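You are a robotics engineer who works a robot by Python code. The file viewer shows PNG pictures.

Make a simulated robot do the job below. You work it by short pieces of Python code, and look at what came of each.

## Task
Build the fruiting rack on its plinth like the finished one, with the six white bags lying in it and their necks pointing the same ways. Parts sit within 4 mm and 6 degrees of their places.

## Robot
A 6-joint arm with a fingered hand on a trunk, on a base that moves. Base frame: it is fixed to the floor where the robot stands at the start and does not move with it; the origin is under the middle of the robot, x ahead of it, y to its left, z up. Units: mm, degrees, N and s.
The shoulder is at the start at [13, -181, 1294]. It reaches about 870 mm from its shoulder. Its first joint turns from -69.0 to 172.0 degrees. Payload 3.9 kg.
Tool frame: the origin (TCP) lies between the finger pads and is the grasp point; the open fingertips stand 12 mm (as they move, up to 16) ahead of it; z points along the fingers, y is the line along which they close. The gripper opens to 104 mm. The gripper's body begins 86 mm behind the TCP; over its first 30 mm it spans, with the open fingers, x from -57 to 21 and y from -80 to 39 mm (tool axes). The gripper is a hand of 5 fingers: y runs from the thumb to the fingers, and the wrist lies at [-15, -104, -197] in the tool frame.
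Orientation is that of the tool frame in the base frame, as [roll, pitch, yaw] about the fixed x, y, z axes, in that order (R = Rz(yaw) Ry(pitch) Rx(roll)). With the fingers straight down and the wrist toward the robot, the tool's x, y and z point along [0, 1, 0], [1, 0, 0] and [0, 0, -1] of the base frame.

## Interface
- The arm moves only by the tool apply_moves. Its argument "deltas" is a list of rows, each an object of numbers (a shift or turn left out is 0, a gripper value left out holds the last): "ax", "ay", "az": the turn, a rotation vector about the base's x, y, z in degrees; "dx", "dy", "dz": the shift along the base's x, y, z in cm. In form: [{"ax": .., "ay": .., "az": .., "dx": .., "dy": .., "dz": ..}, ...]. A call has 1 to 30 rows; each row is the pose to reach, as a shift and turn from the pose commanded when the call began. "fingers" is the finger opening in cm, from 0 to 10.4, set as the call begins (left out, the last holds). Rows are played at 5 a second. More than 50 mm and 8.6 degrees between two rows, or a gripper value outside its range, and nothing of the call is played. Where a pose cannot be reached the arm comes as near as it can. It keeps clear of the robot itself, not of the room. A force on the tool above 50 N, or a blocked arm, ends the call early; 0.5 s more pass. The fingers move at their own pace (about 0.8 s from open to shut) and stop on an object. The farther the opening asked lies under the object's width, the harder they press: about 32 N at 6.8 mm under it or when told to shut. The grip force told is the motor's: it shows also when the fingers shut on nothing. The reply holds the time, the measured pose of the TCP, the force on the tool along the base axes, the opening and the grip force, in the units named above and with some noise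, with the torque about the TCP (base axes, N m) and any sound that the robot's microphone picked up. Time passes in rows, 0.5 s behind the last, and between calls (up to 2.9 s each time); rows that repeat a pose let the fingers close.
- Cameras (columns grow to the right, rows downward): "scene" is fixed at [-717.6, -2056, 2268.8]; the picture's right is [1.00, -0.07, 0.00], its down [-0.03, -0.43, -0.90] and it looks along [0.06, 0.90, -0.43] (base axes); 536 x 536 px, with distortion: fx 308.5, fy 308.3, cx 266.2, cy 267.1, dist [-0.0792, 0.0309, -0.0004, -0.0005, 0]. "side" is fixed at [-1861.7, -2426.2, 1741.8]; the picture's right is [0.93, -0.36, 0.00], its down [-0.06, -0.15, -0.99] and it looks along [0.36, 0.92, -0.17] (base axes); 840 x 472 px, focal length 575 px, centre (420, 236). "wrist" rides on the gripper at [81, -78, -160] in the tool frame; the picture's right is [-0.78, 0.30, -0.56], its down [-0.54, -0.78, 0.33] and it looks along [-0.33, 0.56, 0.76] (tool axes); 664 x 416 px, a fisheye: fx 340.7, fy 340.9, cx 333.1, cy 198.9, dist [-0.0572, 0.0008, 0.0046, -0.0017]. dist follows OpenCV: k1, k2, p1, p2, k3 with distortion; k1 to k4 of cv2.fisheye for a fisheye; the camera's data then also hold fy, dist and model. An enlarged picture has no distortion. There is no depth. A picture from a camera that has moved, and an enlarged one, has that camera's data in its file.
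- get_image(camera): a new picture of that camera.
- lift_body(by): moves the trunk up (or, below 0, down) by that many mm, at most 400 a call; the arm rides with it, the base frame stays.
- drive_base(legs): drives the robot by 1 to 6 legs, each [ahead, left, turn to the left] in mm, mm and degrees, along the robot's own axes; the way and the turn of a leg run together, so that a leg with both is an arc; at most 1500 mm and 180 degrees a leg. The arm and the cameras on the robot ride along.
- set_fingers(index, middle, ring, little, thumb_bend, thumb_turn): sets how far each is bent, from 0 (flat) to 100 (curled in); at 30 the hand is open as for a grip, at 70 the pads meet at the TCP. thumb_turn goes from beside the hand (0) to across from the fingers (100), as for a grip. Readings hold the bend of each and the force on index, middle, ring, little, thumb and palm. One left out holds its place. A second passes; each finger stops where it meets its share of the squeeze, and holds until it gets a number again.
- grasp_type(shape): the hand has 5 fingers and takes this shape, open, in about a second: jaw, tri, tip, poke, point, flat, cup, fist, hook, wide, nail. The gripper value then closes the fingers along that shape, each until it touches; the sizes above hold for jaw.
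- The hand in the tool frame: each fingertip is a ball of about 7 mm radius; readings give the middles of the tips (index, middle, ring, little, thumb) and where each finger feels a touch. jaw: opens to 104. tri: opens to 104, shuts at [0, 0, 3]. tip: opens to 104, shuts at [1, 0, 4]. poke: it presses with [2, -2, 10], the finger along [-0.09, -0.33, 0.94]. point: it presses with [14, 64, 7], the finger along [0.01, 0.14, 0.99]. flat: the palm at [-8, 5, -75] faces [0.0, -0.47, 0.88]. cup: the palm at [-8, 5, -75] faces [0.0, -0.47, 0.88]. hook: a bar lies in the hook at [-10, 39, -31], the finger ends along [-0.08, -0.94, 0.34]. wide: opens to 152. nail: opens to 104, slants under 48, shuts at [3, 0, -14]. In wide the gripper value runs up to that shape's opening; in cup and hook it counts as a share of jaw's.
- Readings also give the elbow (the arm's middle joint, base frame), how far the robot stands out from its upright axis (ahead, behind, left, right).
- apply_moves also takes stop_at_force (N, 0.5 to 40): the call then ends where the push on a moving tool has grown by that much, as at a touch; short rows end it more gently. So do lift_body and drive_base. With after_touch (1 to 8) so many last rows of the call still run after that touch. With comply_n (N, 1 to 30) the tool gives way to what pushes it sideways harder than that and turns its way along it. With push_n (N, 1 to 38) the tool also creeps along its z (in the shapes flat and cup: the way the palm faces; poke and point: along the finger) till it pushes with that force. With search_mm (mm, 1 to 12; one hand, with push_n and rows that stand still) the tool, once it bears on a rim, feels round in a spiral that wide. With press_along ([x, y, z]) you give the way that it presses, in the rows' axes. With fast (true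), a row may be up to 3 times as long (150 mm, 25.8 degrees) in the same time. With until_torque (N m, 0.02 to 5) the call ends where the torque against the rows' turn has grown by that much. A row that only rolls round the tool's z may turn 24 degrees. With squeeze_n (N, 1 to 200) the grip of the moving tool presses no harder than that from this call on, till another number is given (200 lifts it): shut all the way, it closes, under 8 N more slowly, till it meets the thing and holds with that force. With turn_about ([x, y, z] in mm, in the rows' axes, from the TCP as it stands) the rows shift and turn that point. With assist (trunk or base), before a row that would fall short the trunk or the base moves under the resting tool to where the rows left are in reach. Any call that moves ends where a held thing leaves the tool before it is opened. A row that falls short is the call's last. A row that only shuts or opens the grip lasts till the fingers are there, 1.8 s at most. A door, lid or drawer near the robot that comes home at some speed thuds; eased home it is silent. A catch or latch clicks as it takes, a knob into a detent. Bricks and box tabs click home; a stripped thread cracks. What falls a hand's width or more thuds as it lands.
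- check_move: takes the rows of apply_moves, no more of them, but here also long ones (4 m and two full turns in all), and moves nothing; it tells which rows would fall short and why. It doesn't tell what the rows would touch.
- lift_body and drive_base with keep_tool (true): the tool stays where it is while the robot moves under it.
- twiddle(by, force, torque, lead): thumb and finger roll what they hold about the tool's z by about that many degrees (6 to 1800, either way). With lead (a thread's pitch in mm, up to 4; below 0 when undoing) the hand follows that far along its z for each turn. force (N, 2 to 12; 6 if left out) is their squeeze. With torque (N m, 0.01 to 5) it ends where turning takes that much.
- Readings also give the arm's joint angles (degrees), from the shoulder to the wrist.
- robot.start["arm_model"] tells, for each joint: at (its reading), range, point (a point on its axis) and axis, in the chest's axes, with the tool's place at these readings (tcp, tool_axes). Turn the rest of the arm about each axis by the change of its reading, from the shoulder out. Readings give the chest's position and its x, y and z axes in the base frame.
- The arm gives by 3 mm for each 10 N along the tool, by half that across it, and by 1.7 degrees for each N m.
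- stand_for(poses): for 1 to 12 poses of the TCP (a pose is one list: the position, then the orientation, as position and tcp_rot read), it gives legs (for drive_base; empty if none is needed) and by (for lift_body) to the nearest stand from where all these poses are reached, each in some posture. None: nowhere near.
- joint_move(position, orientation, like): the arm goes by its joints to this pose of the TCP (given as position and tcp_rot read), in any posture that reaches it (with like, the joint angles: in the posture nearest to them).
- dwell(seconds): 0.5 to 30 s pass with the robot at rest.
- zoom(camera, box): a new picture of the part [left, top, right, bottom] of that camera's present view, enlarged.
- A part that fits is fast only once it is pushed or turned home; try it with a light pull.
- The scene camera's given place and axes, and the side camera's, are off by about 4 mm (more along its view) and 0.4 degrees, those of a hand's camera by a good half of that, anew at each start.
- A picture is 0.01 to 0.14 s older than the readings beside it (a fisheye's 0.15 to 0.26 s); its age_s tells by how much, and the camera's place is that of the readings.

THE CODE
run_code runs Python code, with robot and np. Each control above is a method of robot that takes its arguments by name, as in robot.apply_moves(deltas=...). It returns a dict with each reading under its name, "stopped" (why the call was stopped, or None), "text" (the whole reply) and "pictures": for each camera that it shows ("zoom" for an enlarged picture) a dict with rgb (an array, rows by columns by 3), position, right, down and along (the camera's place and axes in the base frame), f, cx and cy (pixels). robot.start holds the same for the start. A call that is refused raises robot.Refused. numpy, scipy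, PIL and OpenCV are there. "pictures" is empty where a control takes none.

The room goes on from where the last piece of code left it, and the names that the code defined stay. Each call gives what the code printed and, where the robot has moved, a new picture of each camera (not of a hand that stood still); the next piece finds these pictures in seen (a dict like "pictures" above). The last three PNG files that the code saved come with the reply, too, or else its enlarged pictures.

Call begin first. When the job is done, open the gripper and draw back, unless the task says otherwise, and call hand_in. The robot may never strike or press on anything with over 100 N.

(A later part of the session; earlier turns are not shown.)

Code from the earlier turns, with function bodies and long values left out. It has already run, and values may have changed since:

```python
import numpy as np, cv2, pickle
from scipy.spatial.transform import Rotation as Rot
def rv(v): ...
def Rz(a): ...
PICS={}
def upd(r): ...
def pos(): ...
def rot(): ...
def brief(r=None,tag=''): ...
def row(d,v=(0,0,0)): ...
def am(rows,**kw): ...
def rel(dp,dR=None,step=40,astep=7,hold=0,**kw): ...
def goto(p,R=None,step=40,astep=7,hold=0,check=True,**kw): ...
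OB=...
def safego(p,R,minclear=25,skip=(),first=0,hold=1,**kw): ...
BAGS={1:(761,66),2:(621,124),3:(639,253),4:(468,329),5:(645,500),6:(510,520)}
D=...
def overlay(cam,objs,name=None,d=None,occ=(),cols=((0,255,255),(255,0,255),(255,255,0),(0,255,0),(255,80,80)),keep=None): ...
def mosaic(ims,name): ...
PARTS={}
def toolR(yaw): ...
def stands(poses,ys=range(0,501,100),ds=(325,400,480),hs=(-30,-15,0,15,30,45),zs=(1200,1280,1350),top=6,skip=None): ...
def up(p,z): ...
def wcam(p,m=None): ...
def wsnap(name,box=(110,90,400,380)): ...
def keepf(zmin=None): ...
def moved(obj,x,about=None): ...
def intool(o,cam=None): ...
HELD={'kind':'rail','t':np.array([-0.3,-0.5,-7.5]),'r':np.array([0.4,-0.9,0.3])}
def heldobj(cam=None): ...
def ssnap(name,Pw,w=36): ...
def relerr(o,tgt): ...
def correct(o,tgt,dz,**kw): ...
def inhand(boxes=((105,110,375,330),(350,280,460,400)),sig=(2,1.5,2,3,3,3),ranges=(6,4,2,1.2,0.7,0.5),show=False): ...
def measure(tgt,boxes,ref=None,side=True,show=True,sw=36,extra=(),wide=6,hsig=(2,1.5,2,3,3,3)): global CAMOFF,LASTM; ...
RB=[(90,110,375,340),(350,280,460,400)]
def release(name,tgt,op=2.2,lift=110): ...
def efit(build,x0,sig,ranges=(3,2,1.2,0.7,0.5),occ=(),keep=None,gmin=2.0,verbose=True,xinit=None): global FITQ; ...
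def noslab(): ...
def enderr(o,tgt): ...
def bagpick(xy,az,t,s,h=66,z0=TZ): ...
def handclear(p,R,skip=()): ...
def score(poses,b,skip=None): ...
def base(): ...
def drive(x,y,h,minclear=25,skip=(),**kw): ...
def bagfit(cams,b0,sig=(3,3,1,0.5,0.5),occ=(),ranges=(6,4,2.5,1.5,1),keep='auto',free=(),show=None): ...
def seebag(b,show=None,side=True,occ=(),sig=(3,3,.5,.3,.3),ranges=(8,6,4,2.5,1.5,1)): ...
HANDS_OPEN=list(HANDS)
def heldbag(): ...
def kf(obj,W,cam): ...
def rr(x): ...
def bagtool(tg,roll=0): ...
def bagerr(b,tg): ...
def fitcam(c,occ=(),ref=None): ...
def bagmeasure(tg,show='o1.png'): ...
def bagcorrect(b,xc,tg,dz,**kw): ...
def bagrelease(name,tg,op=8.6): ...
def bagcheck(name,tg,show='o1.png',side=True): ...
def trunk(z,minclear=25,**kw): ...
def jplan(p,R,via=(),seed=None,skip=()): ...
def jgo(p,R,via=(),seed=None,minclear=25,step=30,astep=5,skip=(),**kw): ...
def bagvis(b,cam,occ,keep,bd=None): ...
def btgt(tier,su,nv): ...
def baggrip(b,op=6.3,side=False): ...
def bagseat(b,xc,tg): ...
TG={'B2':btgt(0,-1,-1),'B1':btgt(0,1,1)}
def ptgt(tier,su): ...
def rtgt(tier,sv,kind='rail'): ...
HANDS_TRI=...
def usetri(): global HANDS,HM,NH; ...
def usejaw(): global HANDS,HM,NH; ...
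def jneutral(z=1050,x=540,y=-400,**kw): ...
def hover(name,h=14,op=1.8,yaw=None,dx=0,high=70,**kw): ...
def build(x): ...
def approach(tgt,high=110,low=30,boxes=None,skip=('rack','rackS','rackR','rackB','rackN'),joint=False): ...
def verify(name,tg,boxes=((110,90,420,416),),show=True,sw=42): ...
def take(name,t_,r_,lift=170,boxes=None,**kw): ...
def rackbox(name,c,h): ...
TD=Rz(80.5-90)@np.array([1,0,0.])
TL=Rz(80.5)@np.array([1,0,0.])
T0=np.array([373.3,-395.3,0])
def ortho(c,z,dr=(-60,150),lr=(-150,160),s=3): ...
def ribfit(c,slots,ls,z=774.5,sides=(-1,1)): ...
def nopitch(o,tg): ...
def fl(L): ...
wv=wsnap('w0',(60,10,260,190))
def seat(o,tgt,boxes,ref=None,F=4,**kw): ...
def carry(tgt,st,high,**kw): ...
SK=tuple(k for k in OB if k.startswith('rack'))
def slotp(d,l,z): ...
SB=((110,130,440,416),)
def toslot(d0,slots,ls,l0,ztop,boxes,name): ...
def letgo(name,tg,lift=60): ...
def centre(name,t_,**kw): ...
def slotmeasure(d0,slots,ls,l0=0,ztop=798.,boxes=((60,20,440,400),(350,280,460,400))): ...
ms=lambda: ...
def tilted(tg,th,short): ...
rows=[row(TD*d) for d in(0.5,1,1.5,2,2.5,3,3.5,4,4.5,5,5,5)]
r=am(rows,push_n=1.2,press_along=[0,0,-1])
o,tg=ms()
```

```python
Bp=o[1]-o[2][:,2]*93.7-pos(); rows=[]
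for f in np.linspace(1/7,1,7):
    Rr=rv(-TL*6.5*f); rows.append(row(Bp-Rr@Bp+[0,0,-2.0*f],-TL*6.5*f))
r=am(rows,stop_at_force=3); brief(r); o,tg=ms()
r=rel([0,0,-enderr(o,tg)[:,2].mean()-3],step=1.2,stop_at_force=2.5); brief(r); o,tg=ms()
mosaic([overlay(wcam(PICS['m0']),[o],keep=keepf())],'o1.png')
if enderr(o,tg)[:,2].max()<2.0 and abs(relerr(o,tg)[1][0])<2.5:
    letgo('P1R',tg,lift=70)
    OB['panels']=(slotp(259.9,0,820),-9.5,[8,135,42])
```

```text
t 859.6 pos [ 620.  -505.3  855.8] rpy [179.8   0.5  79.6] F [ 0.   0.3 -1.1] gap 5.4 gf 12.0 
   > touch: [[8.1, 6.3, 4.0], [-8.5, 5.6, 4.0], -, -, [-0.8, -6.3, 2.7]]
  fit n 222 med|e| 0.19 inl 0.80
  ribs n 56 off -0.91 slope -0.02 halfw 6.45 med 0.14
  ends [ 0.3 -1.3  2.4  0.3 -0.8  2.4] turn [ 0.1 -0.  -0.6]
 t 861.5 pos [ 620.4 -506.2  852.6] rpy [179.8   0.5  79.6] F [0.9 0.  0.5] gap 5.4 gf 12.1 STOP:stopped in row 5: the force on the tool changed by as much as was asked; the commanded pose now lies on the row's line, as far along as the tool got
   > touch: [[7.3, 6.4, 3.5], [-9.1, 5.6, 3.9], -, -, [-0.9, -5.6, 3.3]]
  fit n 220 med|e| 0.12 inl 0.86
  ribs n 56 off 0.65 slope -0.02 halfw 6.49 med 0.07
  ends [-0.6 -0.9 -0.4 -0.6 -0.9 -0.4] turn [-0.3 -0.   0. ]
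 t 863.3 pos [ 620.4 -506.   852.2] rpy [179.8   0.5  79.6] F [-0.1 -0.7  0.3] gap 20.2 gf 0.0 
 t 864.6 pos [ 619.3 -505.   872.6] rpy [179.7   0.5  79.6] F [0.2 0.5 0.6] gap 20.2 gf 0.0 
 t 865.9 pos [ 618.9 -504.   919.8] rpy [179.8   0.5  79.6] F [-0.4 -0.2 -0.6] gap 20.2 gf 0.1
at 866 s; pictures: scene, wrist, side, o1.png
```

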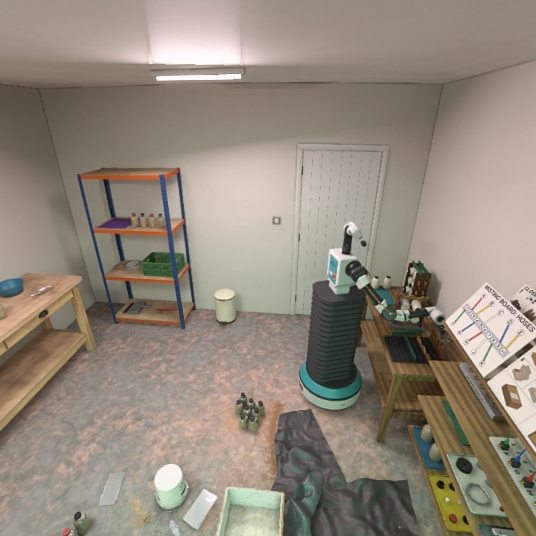

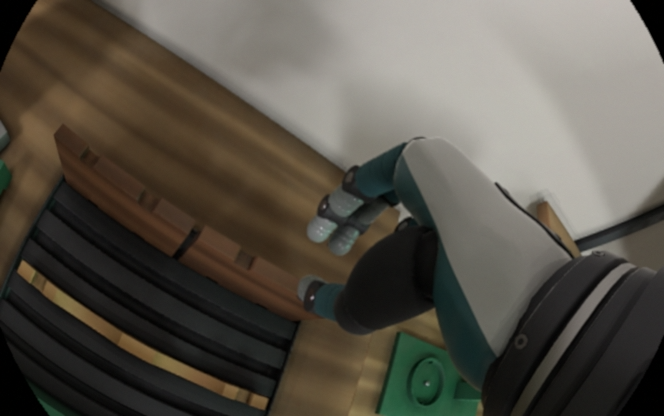

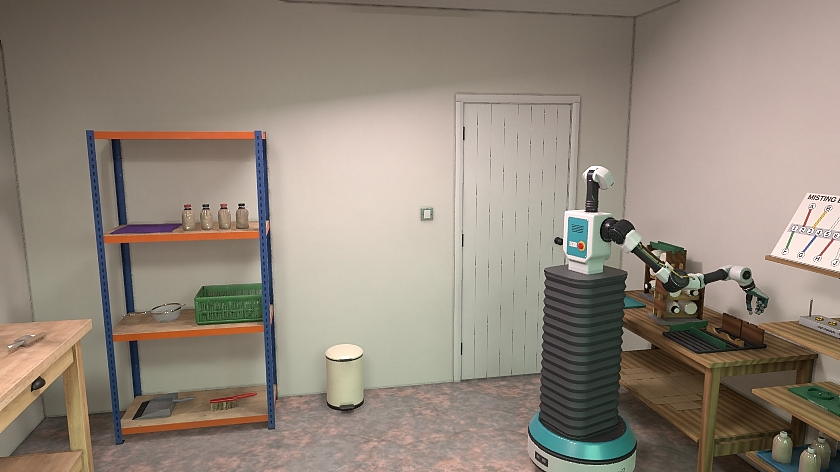

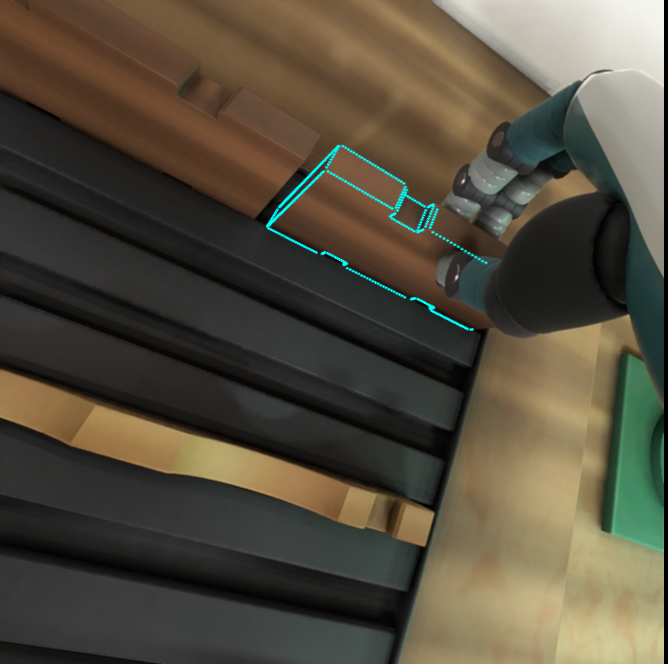

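```python
c=PARTS['R5'][1]; Rg=toolR(80.5); print(score([(up(c,-6),Rg),(up(c,170),Rg)],(*base(),1305),('tray',)),handclear(up(c,-7),Rg,skip=('tray','table')))
t_,r_=hover('R5',h=15,show=False)
t_,r_=centre('R5',t_)
assert abs(t_[0])<3 and abs(t_[1])<2.5
o=take('R5',t_,r_,lift=170)
```

```text
28.958956954946554 (27.0, 'panels', 4)
path True [  4.9  41.8   0.  100.5  27.  -68.7  26.5] 43 0.31 (147.0, 'table', 1)
 t 868.1 pos [ 534.5 -422.8  926.5] rpy [179.6   0.   80.3] F [-0.3  0.3 -0.3] gap 18.4 gf 0.1 
path True [  6.   30.7   0.   82.8  20.  -53.7  17.9] 49 0.36 (143.0, 'rackN1', 12)
 t 869.9 pos [ 532.9 -423.2  812.5] rpy [-179.8   -0.2   80.8] F [ 0.1 -0.1  0.1] gap 18.4 gf 0.0 
  fit n 240 med|e| 0.14 inl 0.80
  d [-0.9  1.4  1.7  0.1 -0.2 -0. ] sd [0.1 0.1 0.2 0.4 0.1 0.1]
   R5 [ 532.4 -423.   798.7] in tool [ 0.1 -0.5 13.8] [-0.1 -0.   0.3]
  fit n 242 med|e| 0.13 inl 0.79
  d [-0.1  0.1  0.1  0.  -0.1  0. ] sd [0.1 0.1 0.2 0.4 0.1 0.1]
   R5 [ 532.3 -423.   798.8] in tool [ 0.  -0.6 13.7] [-0.1  0.1  0.3]
 t 870.8 pos [ 533.4 -420.8  808. ] rpy [-179.6   -0.2   80.2] F [-0.3  0.1  0. ] gap 18.4 gf 0.0 
  fit n 217 med|e| 0.17 inl 0.78
  d [ 1.8 -0.4  0.6 -0.4  0.3  0.1] sd [0.1 0.1 0.3 0.4 0.2 0.1]
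   R5 [ 533.  -421.3  799.4] in tool [-0.6 -0.3  8.6] [-0.8 -0.2 -0.4]
 t 872.6 pos [ 535.  -423.   793.6] rpy [-179.5   -0.1   80.4] F [ 0.  -0.6 -0.3] gap 18.4 gf 0.0 
 t 874.3 pos [ 534.5 -422.9  793.6] rpy [-179.6   -0.1   80.2] F [ 0.2  0.9 -0.1] gap 8.3 gf 10.1 
   > touch: [[9.9, 6.3, 3.2], [-8.3, 5.8, 4.0], -, -, [-0.4, -5.8, 3.2]]
[4.7, 4.2, 0.1, 0.0, 8.6, 0.1]
 t 875.7 pos [ 533.4 -424.5  813.6] rpy [-179.6   -0.1   80.4] F [0.2 0.9 0.3] gap 8.2 gf 10.0 
   > touch: [[9.5, 4.5, 3.9], [-7.6, 5.2, 3.9], -, -, [0.0, -6.2, 3.4]]
 t 877.6 pos [ 532.6 -422.5  962.8] rpy [-179.7   -0.2   80.1] F [-0.3 -0.3 -0.4] gap 8.8 gf 10.8 
   > touch: [[7.7, 6.2, 3.7], [-8.5, 6.0, 4.1], -, -, [0.2, -6.3, 2.8]]
  fit n 272 med|e| 0.07 inl 0.97
  in hand [ 0.7 -0.6 -5. ] [0.8 0.2 0.2]
at 878 s; pictures: scene, wrist, side, o1.png
```

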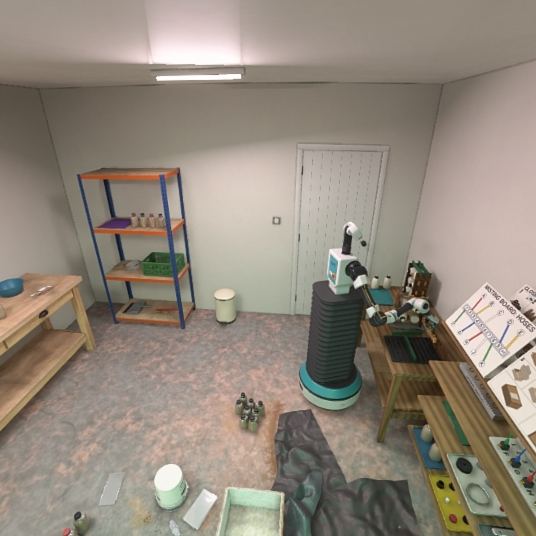

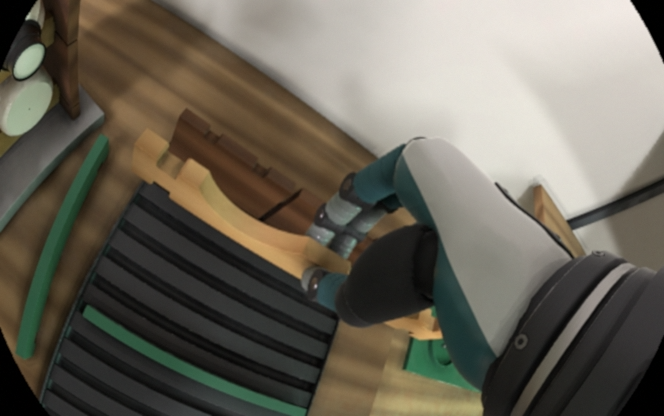

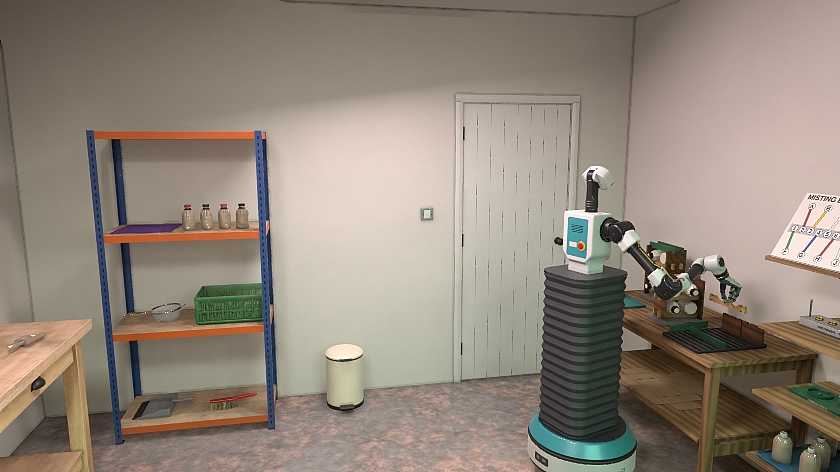

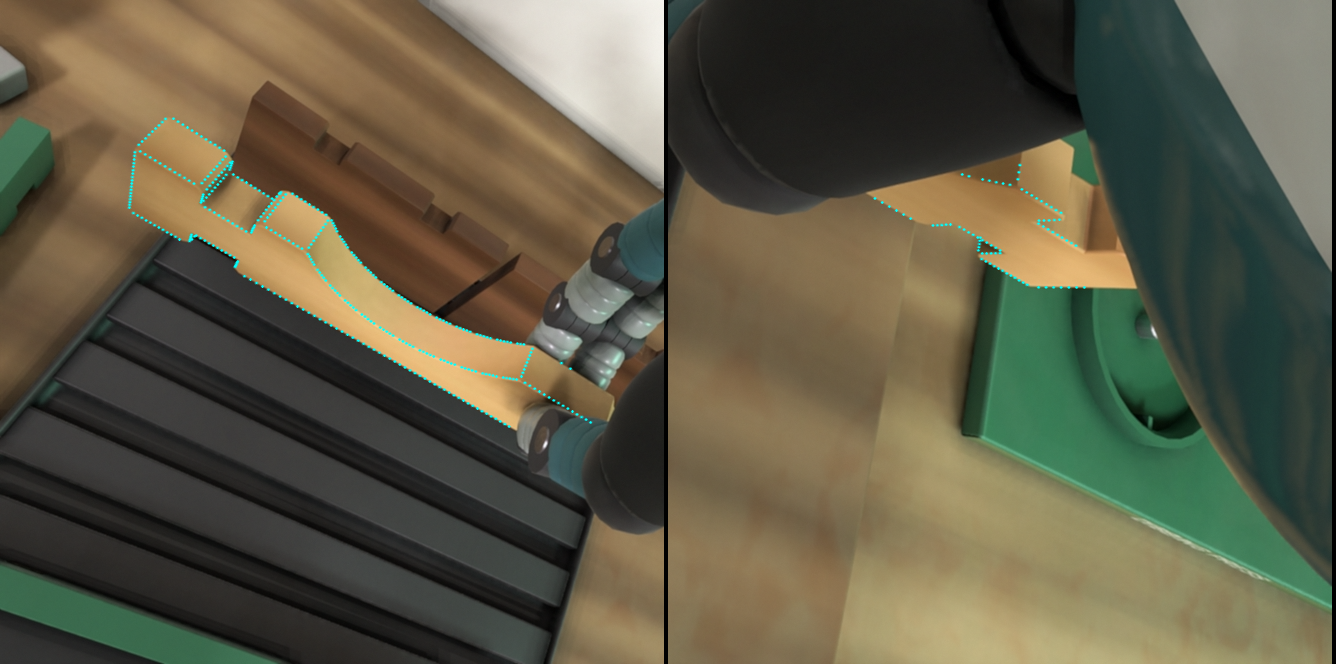

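```python
safego(up(pos(),50),rot(),step=25)
trunk(1350)
tgt=rtgt(2,-1); st=(-50,-30,30)
jgo(*carry(tgt,st,100))
drive(*st)
approach(tgt,high=80,low=34,skip=SK)
o=measure(tgt,RB,ref=noslab(),sw=40,side=False); print(enderr(o,tgt))
```

```text
path True [  8.2  52.    0.  108.6  35.8 -77.7  32.7] 35 0.2 (110.0, 'rackN1', 34)
 t 878.5 pos [ 534.4 -423.9 1013. ] rpy [-179.6    0.    80.3] F [ 0.1  0.  -1.1] gap 8.8 gf 9.8 
   > touch: [[8.0, 6.2, 3.7], [-7.1, 5.6, 3.9], -, -, [-0.3, -6.2, 2.9]]
 t 879.7 pos [ 533.3 -423.4 1055.4] rpy [-179.6    0.    80.3] F [-0.3 -0.3 -0.2] gap 8.8 gf 9.9 
   > touch: [[7.9, 5.8, 3.9], [-8.3, 6.3, 3.8], -, -, [-0.2, -5.6, 2.9]]
chest [-29.9, -44.3, 1349.4] [-453.0, 4.0]
jplan [ 23.2  51.9   0.  104.7  74.  -86.9 -22.4] clear (129.0, 'rackN1', 34) sv [0.2 0.2 0.2 0.2 0.2 0.2 0.2 0.2 0.2 0.2]
 t 883.3 pos [ 531.4 -343.  1109.7] rpy [178.9   0.2 138.7] F [-0.8  1.3 -0.5] gap 8.2 gf 9.9 
   > touch: [[8.0, 5.9, 3.8], [-8.1, 6.4, 4.5], -, -, [-0.1, -6.9, 3.0]]
[ 23.6  51.8   0.  104.7  73.9 -87.1 -22.6]
drive ((68.0, 'rackR2', 34), 'turn first')
 t 886.0 pos [ 559.9 -120.  1110.2] rpy [178.9   0.3 160.4] F [-0.5 -0.5 -0.3] gap 8.3 gf 10.0 
   > touch: [[8.2, 5.9, 3.2], [-7.5, 6.1, 3.9], -, -, [-0.5, -5.2, 3.2]]
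base [-47.5, -33.3, 30.2]
path True [ 21.4  50.7   0.  103.9  72.6 -85.3 -23.9] 30 0.24 (47.0, 'rackR2', 34)
 t 887.1 pos [ 555.4 -117.  1090.9] rpy [178.9   0.2 160.5] F [-0.6  0.4 -1. ] gap 8.3 gf 9.8 
   > touch: [[7.7, 5.4, 4.3], [-8.0, 5.3, 4.3], -, -, [0.3, -5.7, 3.3]]
  fit n 278 med|e| 0.09 inl 0.93
  in hand [ 0.5 -0.9 -5. ] [-0.   0.1  0.2]
path True [ 17.5  47.3   0.  102.1  68.6 -82.6 -27.2] 32 0.25 (204.0, 'wall', 28)
 t 888.4 pos [ 556.1 -113.8 1044.5] rpy [-179.6   -0.2  160.1] F [ 0.4 -0.5 -0.6] gap 8.0 gf 9.8 
   > touch: [[9.1, 4.3, 3.9], [-9.0, 5.7, 3.9], -, -, [-0.1, -6.8, 2.7]]
  fit n 275 med|e| 0.10 inl 0.94
  fit n 949 med|e| 0.16 inl 0.77
  wrist only [ 1.5 -0.3 33.2] [ 0.2 -0.  -0.1]
  in hand [ 0.4 -1.  -5.2] [-0.   0.1  0.1] camoff [-2.1 -1.2 -0.6  0.1 -0.4 -0. ] side [0. 0. 0.]
  ERR shift [ 1.5 -0.3 33.2] turn [ 0.2 -0.  -0.1]
[[ 1.5 -0.4 33.3]
 [ 1.5 -0.  33.2]]
at 888 s; pictures: scene, wrist, side, o1.png
```

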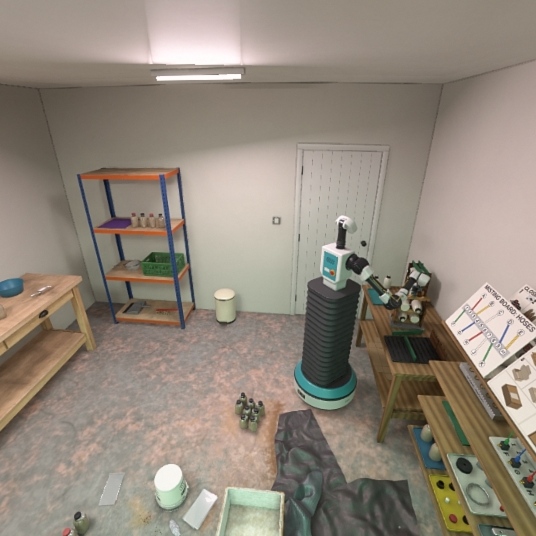

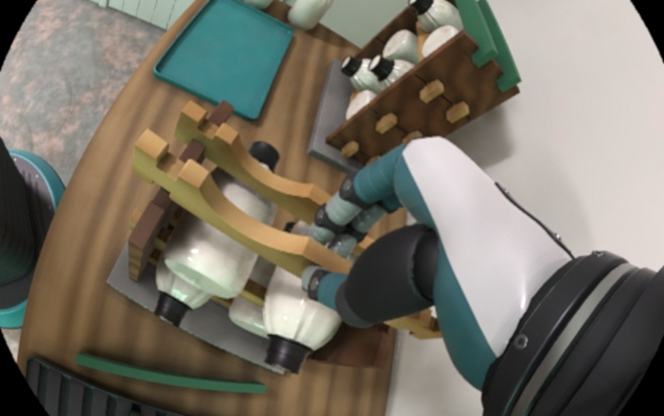

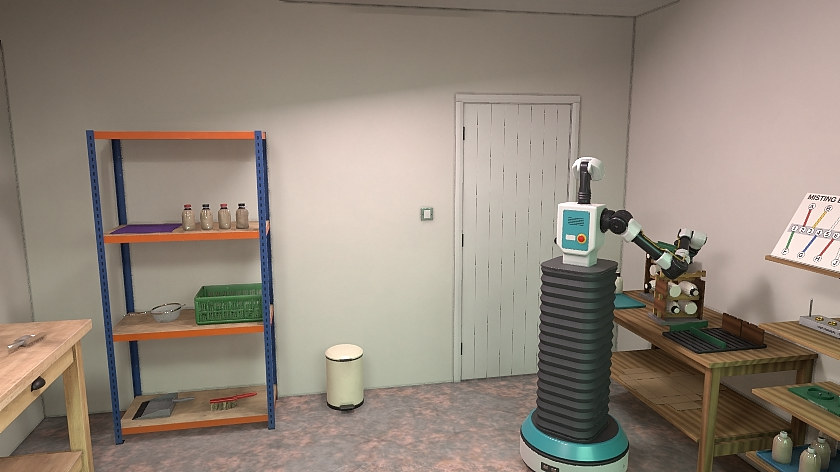

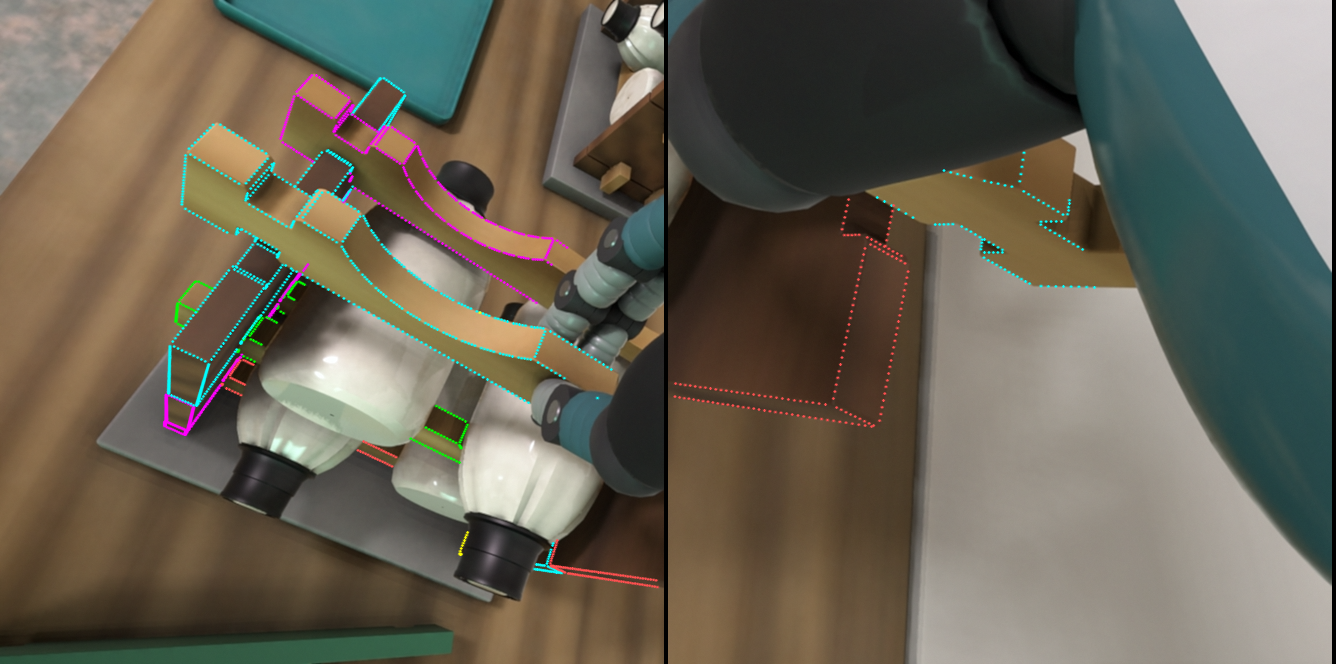

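```python
o=seat(o,tgt,RB,sw=40,side=False)
if enderr(o,tgt)[:,2].max()<1.5:
    release('R5',tgt,lift=90); HELD['kind']=None; TG['R5']=tgt
    verify('R5',tgt)
```

```text
t 889.9 pos [ 557.2 -114.9 1029.5] rpy [-179.6   -0.2  160.1] F [-0.1  0.4 -1.2] gap 7.9 gf 10.0 
   > touch: [[9.5, 5.0, 4.2], [-9.3, 5.5, 4.1], -, -, [-0.2, -6.1, 2.8]]
  fit n 270 med|e| 0.10 inl 0.93
  fit n 930 med|e| 0.17 inl 0.78
  wrist only [-1.  -0.3 19.1] [ 0.2 -0.1  1.2]
  in hand [ 0.2 -1.  -5.1] [-0.   0.3 -1.2] camoff [-1.1 -0.8  0.3  0.  -0.3 -0. ] side [0. 0. 0.]
  ERR shift [-1.  -0.3 19.1] turn [ 0.2 -0.1  1.2]
  ends [-0.9  2.  19.3 -0.9 -2.3 18.8]
 t 891.2 pos [ 557.8 -114.8 1031. ] rpy [179.8  -0.2 159. ] F [-0.3  0.3 -0.9] gap 9.2 gf 10.0 
   > touch: [[8.4, 6.3, 4.7], [-8.4, 5.7, 3.8], -, -, [-0.8, -5.9, 1.9]]
  fit n 278 med|e| 0.10 inl 0.95
  fit n 947 med|e| 0.17 inl 0.79
  wrist only [-0.2 -0.6 20.8] [ 1.1  0.7 -2. ]
  in hand [ 0.3 -0.7 -5.3] [ 1.5 -0.3  1. ] camoff [-2.3 -0.7  0.3 -0.  -0.6  0. ] side [0. 0. 0.]
  ERR shift [-0.2 -0.6 20.8] turn [ 1.1  0.7 -2. ]
  ends [-0.6 -3.6 19.6 -0.5  3.5 22. ]
 t 892.8 pos [ 555.9 -116.3 1031. ] rpy [178.7  -0.3 160.7] F [-0.4  0.   0.8] gap 9.0 gf 10.2 
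   > touch: [[7.6, 5.9, 3.7], [-9.0, 6.3, 3.5], -, -, [-1.2, -6.1, 3.0]]
  fit n 279 med|e| 0.10 inl 0.94
  fit n 938 med|e| 0.18 inl 0.76
  wrist only [ 0.1  1.1 19.8] [ 0.2  0.3 -0.2]
  in hand [ 0.4 -0.7 -5.3] [ 1.6 -0.4  1.1] camoff [-1.2 -0.6 -0.7  0.  -0.3  0.2] side [0. 0. 0.]
  ERR shift [ 0.1  1.1 19.8] turn [ 0.2  0.3 -0.2]
  ends [-0.1  0.7 19.3 -0.1  1.6 20.3]
 t 893.7 pos [ 555.9 -113.7 1030.4] rpy [178.7  -1.  161.5] F [ 0.3 -0.7 -0.4] gap 9.0 gf 10.1 
   > touch: [[8.0, 6.4, 4.3], [-9.4, 5.3, 4.1], -, -, [-0.2, -6.1, 2.0]]
  fit n 273 med|e| 0.10 inl 0.95
  fit n 928 med|e| 0.17 inl 0.75
  wrist only [-0.3 -1.3 19.8] [0.5 0.3 1.6]
  in hand [ 0.2 -0.8 -5.2] [ 1.8 -0.9 -0.2] camoff [-0.2 -0.9 -0.  -0.1 -0.3 -0.1] side [0. 0. 0.]
  ERR shift [-0.3 -1.3 19.8] turn [0.5 0.3 1.6]
  ends [-0.5  1.7 19.3 -0.4 -3.8 20.3]
 t 895.2 pos [ 555.7 -115.8 1022. ] rpy [178.4  -1.3 159.5] F [ 0.9  0.4 -0.3] gap 9.0 gf 10.2 
   > touch: [[7.9, 6.3, 4.2], [-9.6, 6.1, 3.7], -, -, [-0.1, -6.9, 2.8]]
  fit n 274 med|e| 0.10 inl 0.94
  fit n 907 med|e| 0.19 inl 0.75
  wrist only [ 0.2  0.7 11.6] [-0.2 -1.4  0.3]
  in hand [-0.  -0.8 -5.3] [ 1.6  0.4 -0.6] camoff [-1.3 -0.4  0.1  0.  -0.4  0.2] side [0. 0. 0.]
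  ERR shift [ 0.2  0.7 11.6] turn [-0.2 -1.4  0.3]
  ends [ 0.8  1.1 14.   0.9  0.1  9.2]
 t 897.5 pos [ 554.8 -116.  1011.1] rpy [178.4  -1.2 159.5] F [-0.5  0.1  2. ] gap 8.9 gf 10.6 
   > touch: [[7.3, 5.0, 3.7], [-8.7, 5.3, 2.9], -, -, [0.0, -6.8, 2.8]]
  fit n 244 med|e| 0.13 inl 0.94
  fit n 918 med|e| 0.21 inl 0.72
  wrist only [-0.3  0.4  0. ] [-0.1 -0.3  0.4]
  in hand [ 0.3 -1.1 -5.4] [ 1.6 -0.5 -0.7] camoff [ 0.5  0.2 -0.6 -0.  -0.3  0.2] side [0. 0. 0.]
  ERR shift [-0.3  0.4  0. ] turn [-0.1 -0.3  0.4]
  ends [-0.1  1.   0.6 -0.1 -0.3 -0.6]
 t 899.1 pos [ 555.9 -116.8 1009.8] rpy [178.4  -1.3 159.5] F [0.1 0.7 0.2] gap 22.9 gf 0.0 
 t 900.3 pos [ 555.8 -116.4 1027.4] rpy [178.4  -1.3 159.5] F [-0.7 -0.2 -0.4] gap 22.9 gf 0.1 
 t 901.4 pos [ 553.8 -116.1 1098.8] rpy [178.4  -1.3 159.5] F [0.3 0.1 1.1] gap 22.9 gf 0.1 
  fit n 1399 med|e| 0.25 inl 0.63
  fit n 2755 med|e| 0.22 inl 0.68
  VERIFY R5 shift [-0.2  0.5  0.1] turn [ 0.  -0.1  0.1]
at 901 s; pictures: scene, wrist, side, o1.png
```

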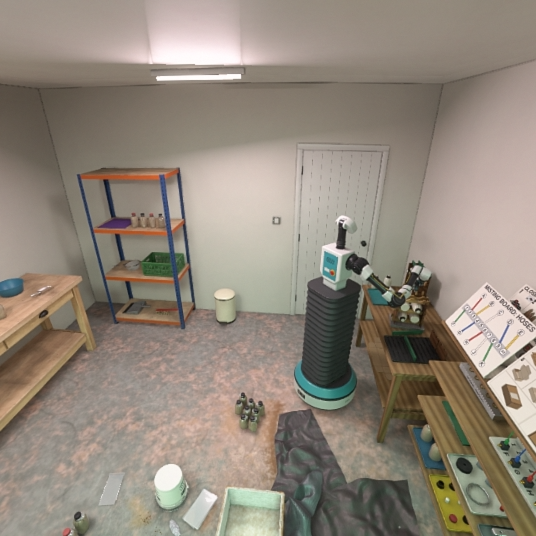

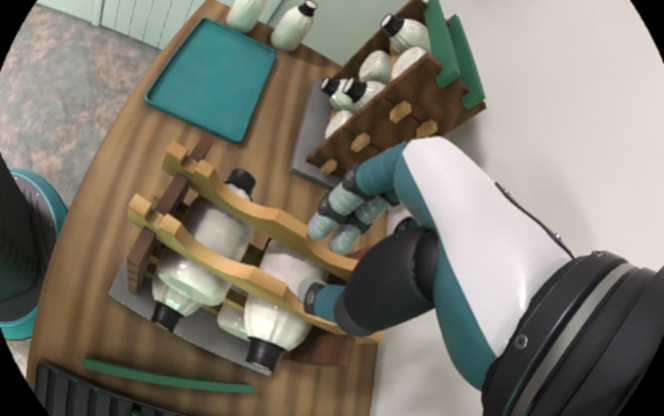

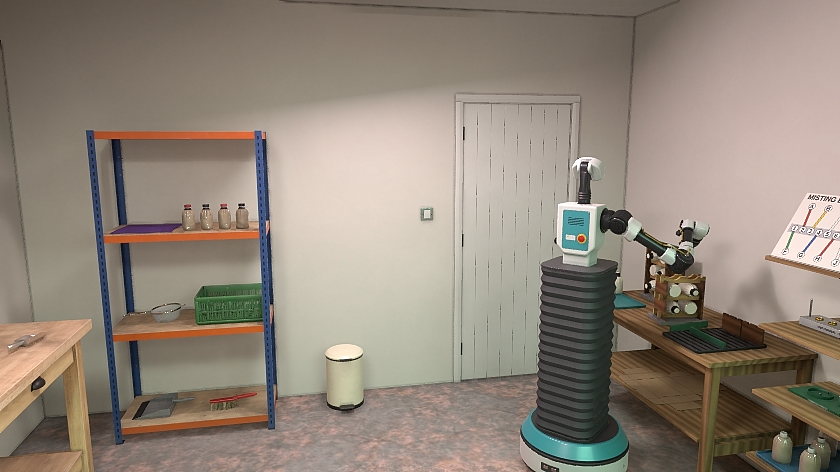

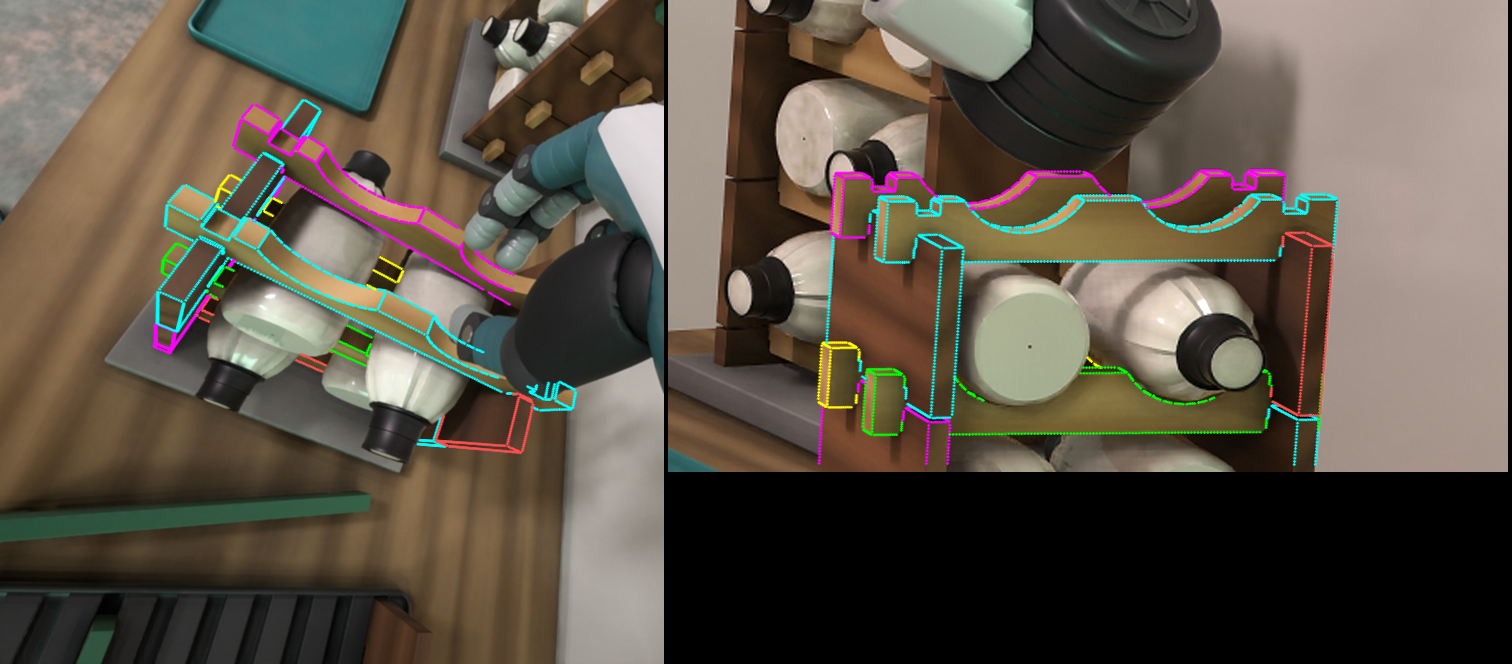

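```python
HANDS=HANDS_OPEN; NH=len(HANDS)
azs=list(range(-60,106,15)); print(azs)
for name,k,sk in(('bag6',6,('bag6',)),('bag5',5,('bag5','bag6'))):
    for s in(1,-1):
        out=[]
        for az in azs:
            p,R=bagpick(BAGS[k],az,35 if s>0 else 30,s,h=55); out.append(int(min(handclear(p-R[:,2]*kk,R,skip=sk)[0] for kk in(0,45,95))))
        print(name,s,out)
for name,k,s,azs,sk in(('bag6',6,-1,(0,15,30,45,60),('bag6',)),('bag5',5,1,(0,15,30,45,60),('bag5','bag6'))):
    for az in azs:
        p,R=bagpick(BAGS[k],az,35 if s>0 else 30,s,h=55); poses=[(p-R[:,2]*95,R),(p,R),(up(p,170),R)]
        print(name,s,az,fl(stands(poses,ys=(400,500,600,700,780),ds=(330,430,530),hs=(0,15,30,45),zs=(1150,1250),skip=sk,top=3)))
HANDS=HANDS_TRI; NH=len(HANDS)
```

```text
[-60, -45, -30, -15, 0, 15, 30, 45, 60, 75, 90, 105]
bag6 1 [17, 12, 10, 10, 10, 10, 10, 10, 10, 10, 12, 5]
bag6 -1 [25, 34, 34, 34, 34, 34, 32, 28, 28, 22, 13, -41]
bag5 1 [23, 19, 13, 11, 10, 10, 15, 23, 23, 23, 1, -35]
bag5 -1 [38, 35, 34, 28, 28, 28, 28, 28, -3, -52, -80, -108]
bag6 -1 0 [(29, -73, 780, 0, 1250), (24, -73, 780, 0, 1150), (24, -87, 700, 15, 1250)]
bag6 -1 15 [(31, -73, 780, 0, 1150), (29, -104, 600, 15, 1250), (28, -87, 700, 0, 1150)]
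bag6 -1 30 [(28, -104, 600, 15, 1250), (28, -104, 600, 15, 1150), (27, -138, 400, 30, 1150)]
bag6 -1 45 [(32, -138, 400, 30, 1150), (29, -37, 400, 30, 1250), (24, -20, 500, 15, 1250)]
bag6 -1 60 [(29, -37, 400, 30, 1150), (25, -37, 400, 30, 1250), (22, -121, 500, 30, 1150)]
bag5 1 0 [(23, -87, 700, 30, 1150), (22, -73, 780, 30, 1150), (20, -73, 780, 15, 1150)]
bag5 1 15 [(28, -87, 700, 30, 1150), (26, -73, 780, 15, 1150), (25, 28, 780, 15, 1250)]
bag5 1 30 [(33, -73, 780, 15, 1150), (26, -104, 600, 30, 1150), (24, 28, 780, 15, 1250)]
bag5 1 45 [(29, -104, 600, 30, 1150), (28, -87, 700, 15, 1150), (28, -73, 780, 15, 1150)]
bag5 1 60 [(32, 28, 780, 0, 1150), (30, -87, 700, 15, 1150), (29, -138, 400, 45, 1150)]
at 901 s; pictures: none, as the robot has not moved
```

```python
brief(rel([0,0,55],step=25))
jneutral(z=1170,x=470,y=-400)
usejaw()
drive(-104,600,15)
trunk(1240)
am([row([0,0,0])]*2,fingers=10)
p,R=bagpick(BAGS[6],30,30,-1,h=55,z0=763)
jgo(up(p-R[:,2]*110,90),R)
b=seebag(('bag',np.r_[BAGS[6],763.3],np.eye(3)),side=False,show='o1.png',sig=(4,4,1.5,.3,.3),ranges=(10,8,6,4,2.5,1.5,1))
```

```text
t 903.0 pos [ 556.3 -114.  1152.6] rpy [178.4  -1.3 159.5] F [ 0.6 -0.7 -0.5] gap 22.9 gf 0.0 
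jplan [ 21.2  57.    0.  117.7  53.8 -90.1  23.1] clear (126.0, 'rackR2', 2) sv [0.2 0.2 0.2 0.2 0.2 0.2 0.2 0.2 0.2 0.1]
 t 905.2 pos [ 562.8 -149.4 1168.9] rpy [179.5  -0.2 120.4] F [0.4 1.4 0.1] gap 22.9 gf 0.0 
[ 20.3  58.7   0.  118.2  54.7 -88.4  23.8]
drive ((145.0, 'rackR2', 1), 'turn first')
 t 912.0 pos [ 453.4  326.5 1169.2] rpy [179.5  -0.2 104.8] F [-1.   0.2  0.7] gap 103.0 gf 0.0 
base [-101.4, 600.8, 14.7]
 t 913.9 pos [ 452.   326.9 1062.4] rpy [179.4  -0.2 104.8] F [ 0.2  0.4 -0.8] gap 103.0 gf 0.1 
chest [-120.2, 596.1, 1238.5] [-343.0, 114.0]
jplan [   0.    62.2    0.   114.8  108.7  -46.9 -120.4] clear (96.0, 'bag6', 2) sv [0.1 0.1 0.1 0.1 0.1 0.2 0.2 0.2 0.2 0.2]
 t 921.2 pos [436.1 418.9 965.5] rpy [ 172.5   33.6 -173.3] F [-0.2 -0.2  0.6] gap 97.2 gf 0.2 
[  5.5  63.1   0.  116.3  93.8 -57.9 -76.5]
 t 923.9 pos [441.7 453.6 961.2] rpy [-179.9   59.8 -149.9] F [-0.2 -0.4  0.4] gap 97.2 gf 0.1 
[   0.7   61.6    0.   114.7  107.6  -47.9 -119.5]
  bagfit n 131 med 0.31 x [ 8.5  2.3  0.7 -0.7 -0.6] sd [0.8 0.9 0.4 0.2 0.2]
  bag [533.4 510.4 764. ] h60 in tool [ 64.4   4.4 162. ]
at 924 s; pictures: scene, wrist, side, o1.png
```

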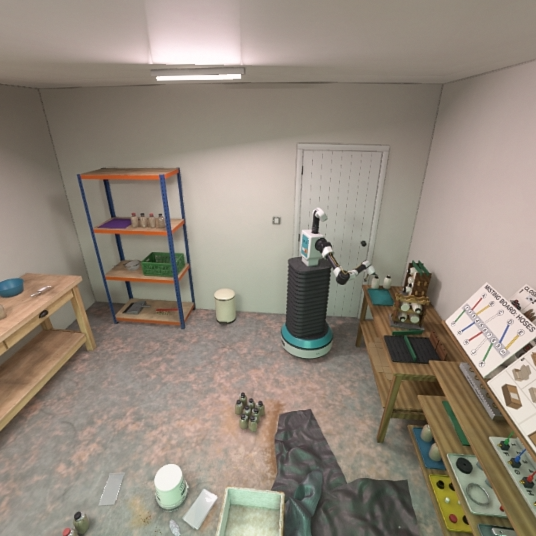

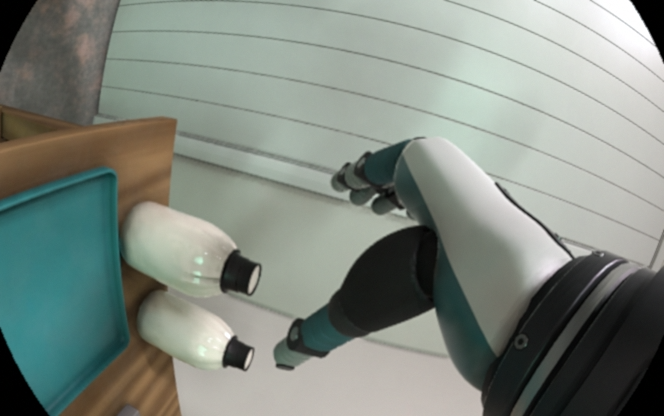

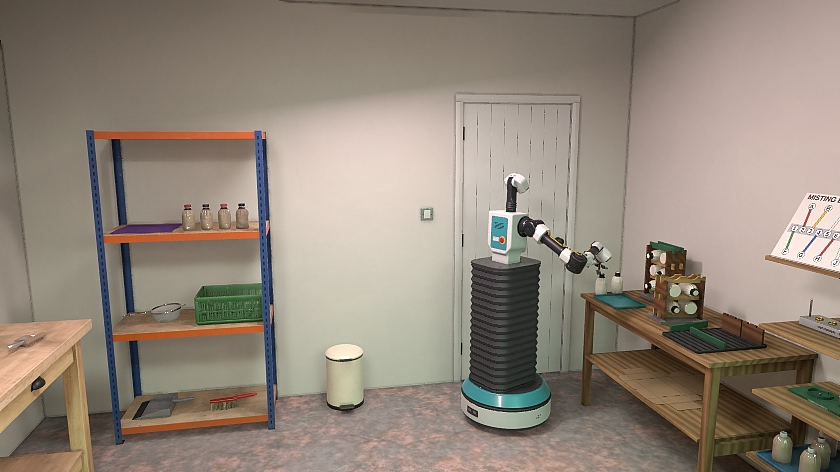

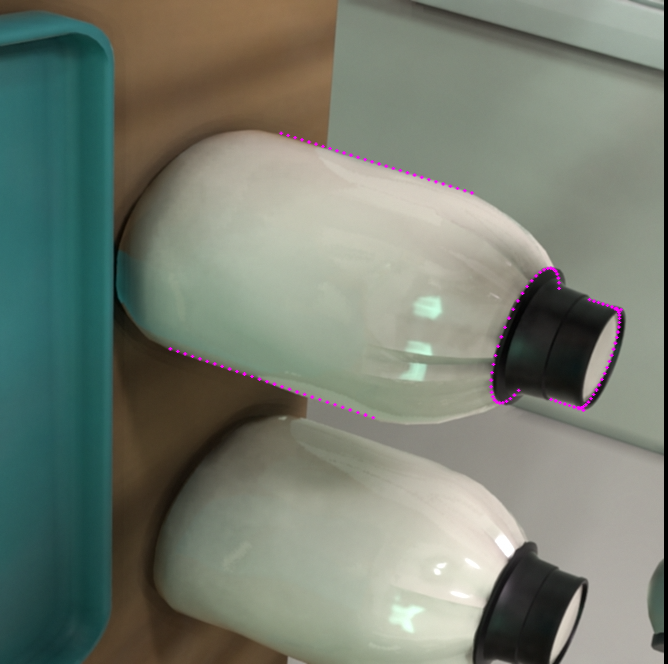

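```python
b=bagfit([wcam(PICS['k1']),wv],('bag',np.r_[BAGS[6],763.],np.eye(3)),sig=(2,2,1.5,.3,.3),ranges=(3,2.5,1.5,1),show='o1.png'); print(b[1])
```

```text
bagfit n 190 med 0.25 x [-1.4 -2.6  3.5  0.2  0. ] sd [0.2 0.3 0.2 0.2 0.2]
[522.7 506.5 766.5]
at 924 s; pictures: o1.png
```

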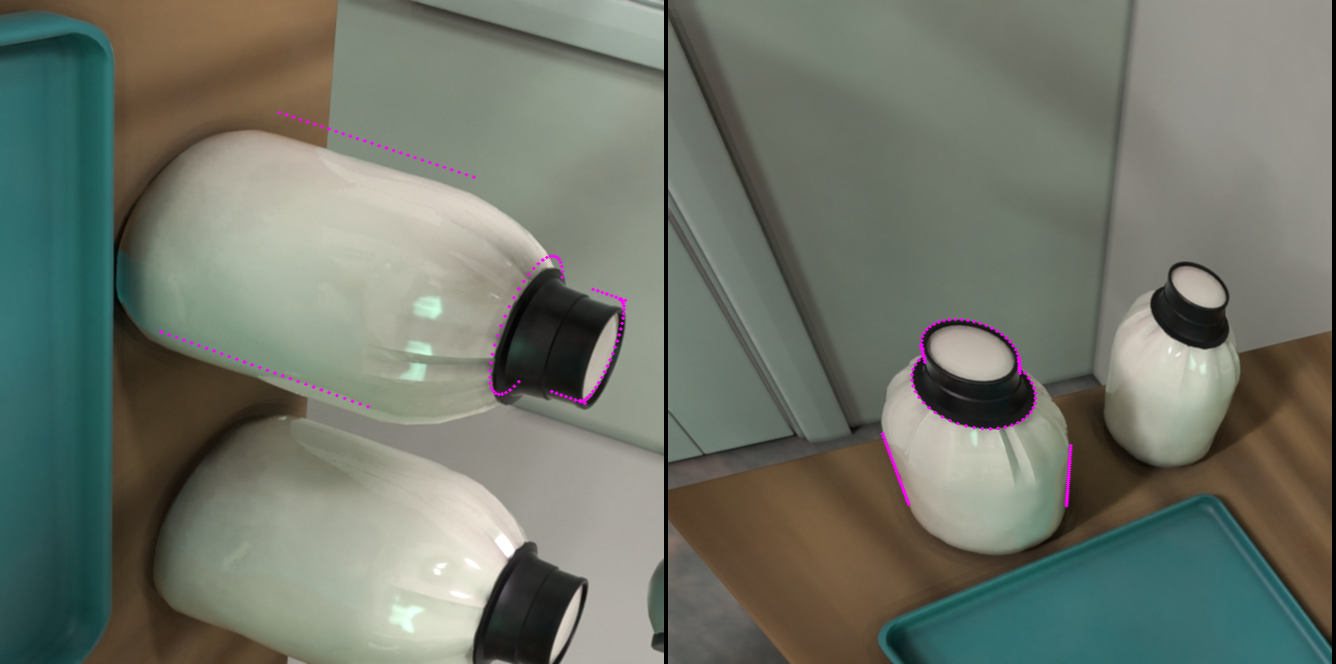

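```python
r=upd(robot.dwell(seconds=0.5)); brief(r)
a=wsnap('k1',(100,150,300,350))
s_=ssnap('k2',np.r_[BAGS[6],830],36); s_['occ']=[('sphere',pos()+rot()@np.array(c,float),np.eye(3),r) for c,r in HANDS]
b1=bagfit([a],('bag',np.r_[528,506,763.3],np.eye(3)),sig=(4,4,0.5,.2,.2),ranges=(3,2.5,1.5,1)); print(b1[1])
b2=bagfit([s_],('bag',np.r_[BAGS[6],763.3],np.eye(3)),sig=(4,4,1,.2,.2),ranges=(5,3,2.5,1.5,1)); print(b2[1])
b3=bagfit([wv],('bag',np.r_[BAGS[6],763.3],np.eye(3)),sig=(4,4,0.5,.2,.2),ranges=(3,2.5,1.5,1)); print(b3[1])
b=bagfit([a,s_],b1,sig=(3,3,1,.2,.2),ranges=(3,2.5,1.5,1),show='o1.png'); print(b[1])
print(PICS['k1']['position'],wcam(PICS['k1'])['position'])
```

```text
t 924.4 pos [441.3 453.3 960.8] rpy [-179.9   59.8 -149.9] F [0.3 0.3 0.3] gap 97.2 gf 0.0 
  bagfit n 134 med 0.31 x [-1.8 -0.6 -0.9  0.  -0.1] sd [0.7 0.7 0.3 0.2 0.2]
[526.4 505.4 762.4]
  bagfit n 101 med 0.33 x [ 1.  -2.6 -0.3  0.  -0.2] sd [1.9 2.3 0.7 0.2 0.2]
[525.4 506.3 763. ]
  bagfit n 134 med 0.14 x [-0.3 -0.9  0.3  0.1  0.1] sd [0.2 0.3 0.4 0.2 0.1]
[523.7 508.  763.6]
  bagfit n 194 med 0.21 x [-3.1 -2.1  1.   0.  -0. ] sd [0.7 0.7 0.3 0.2 0.2]
[523.3 503.3 763.5]
[323.5 296.5 974. ] [324.9 295.2 973.4]
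at 924 s; pictures: scene, wrist, side, o1.png
```

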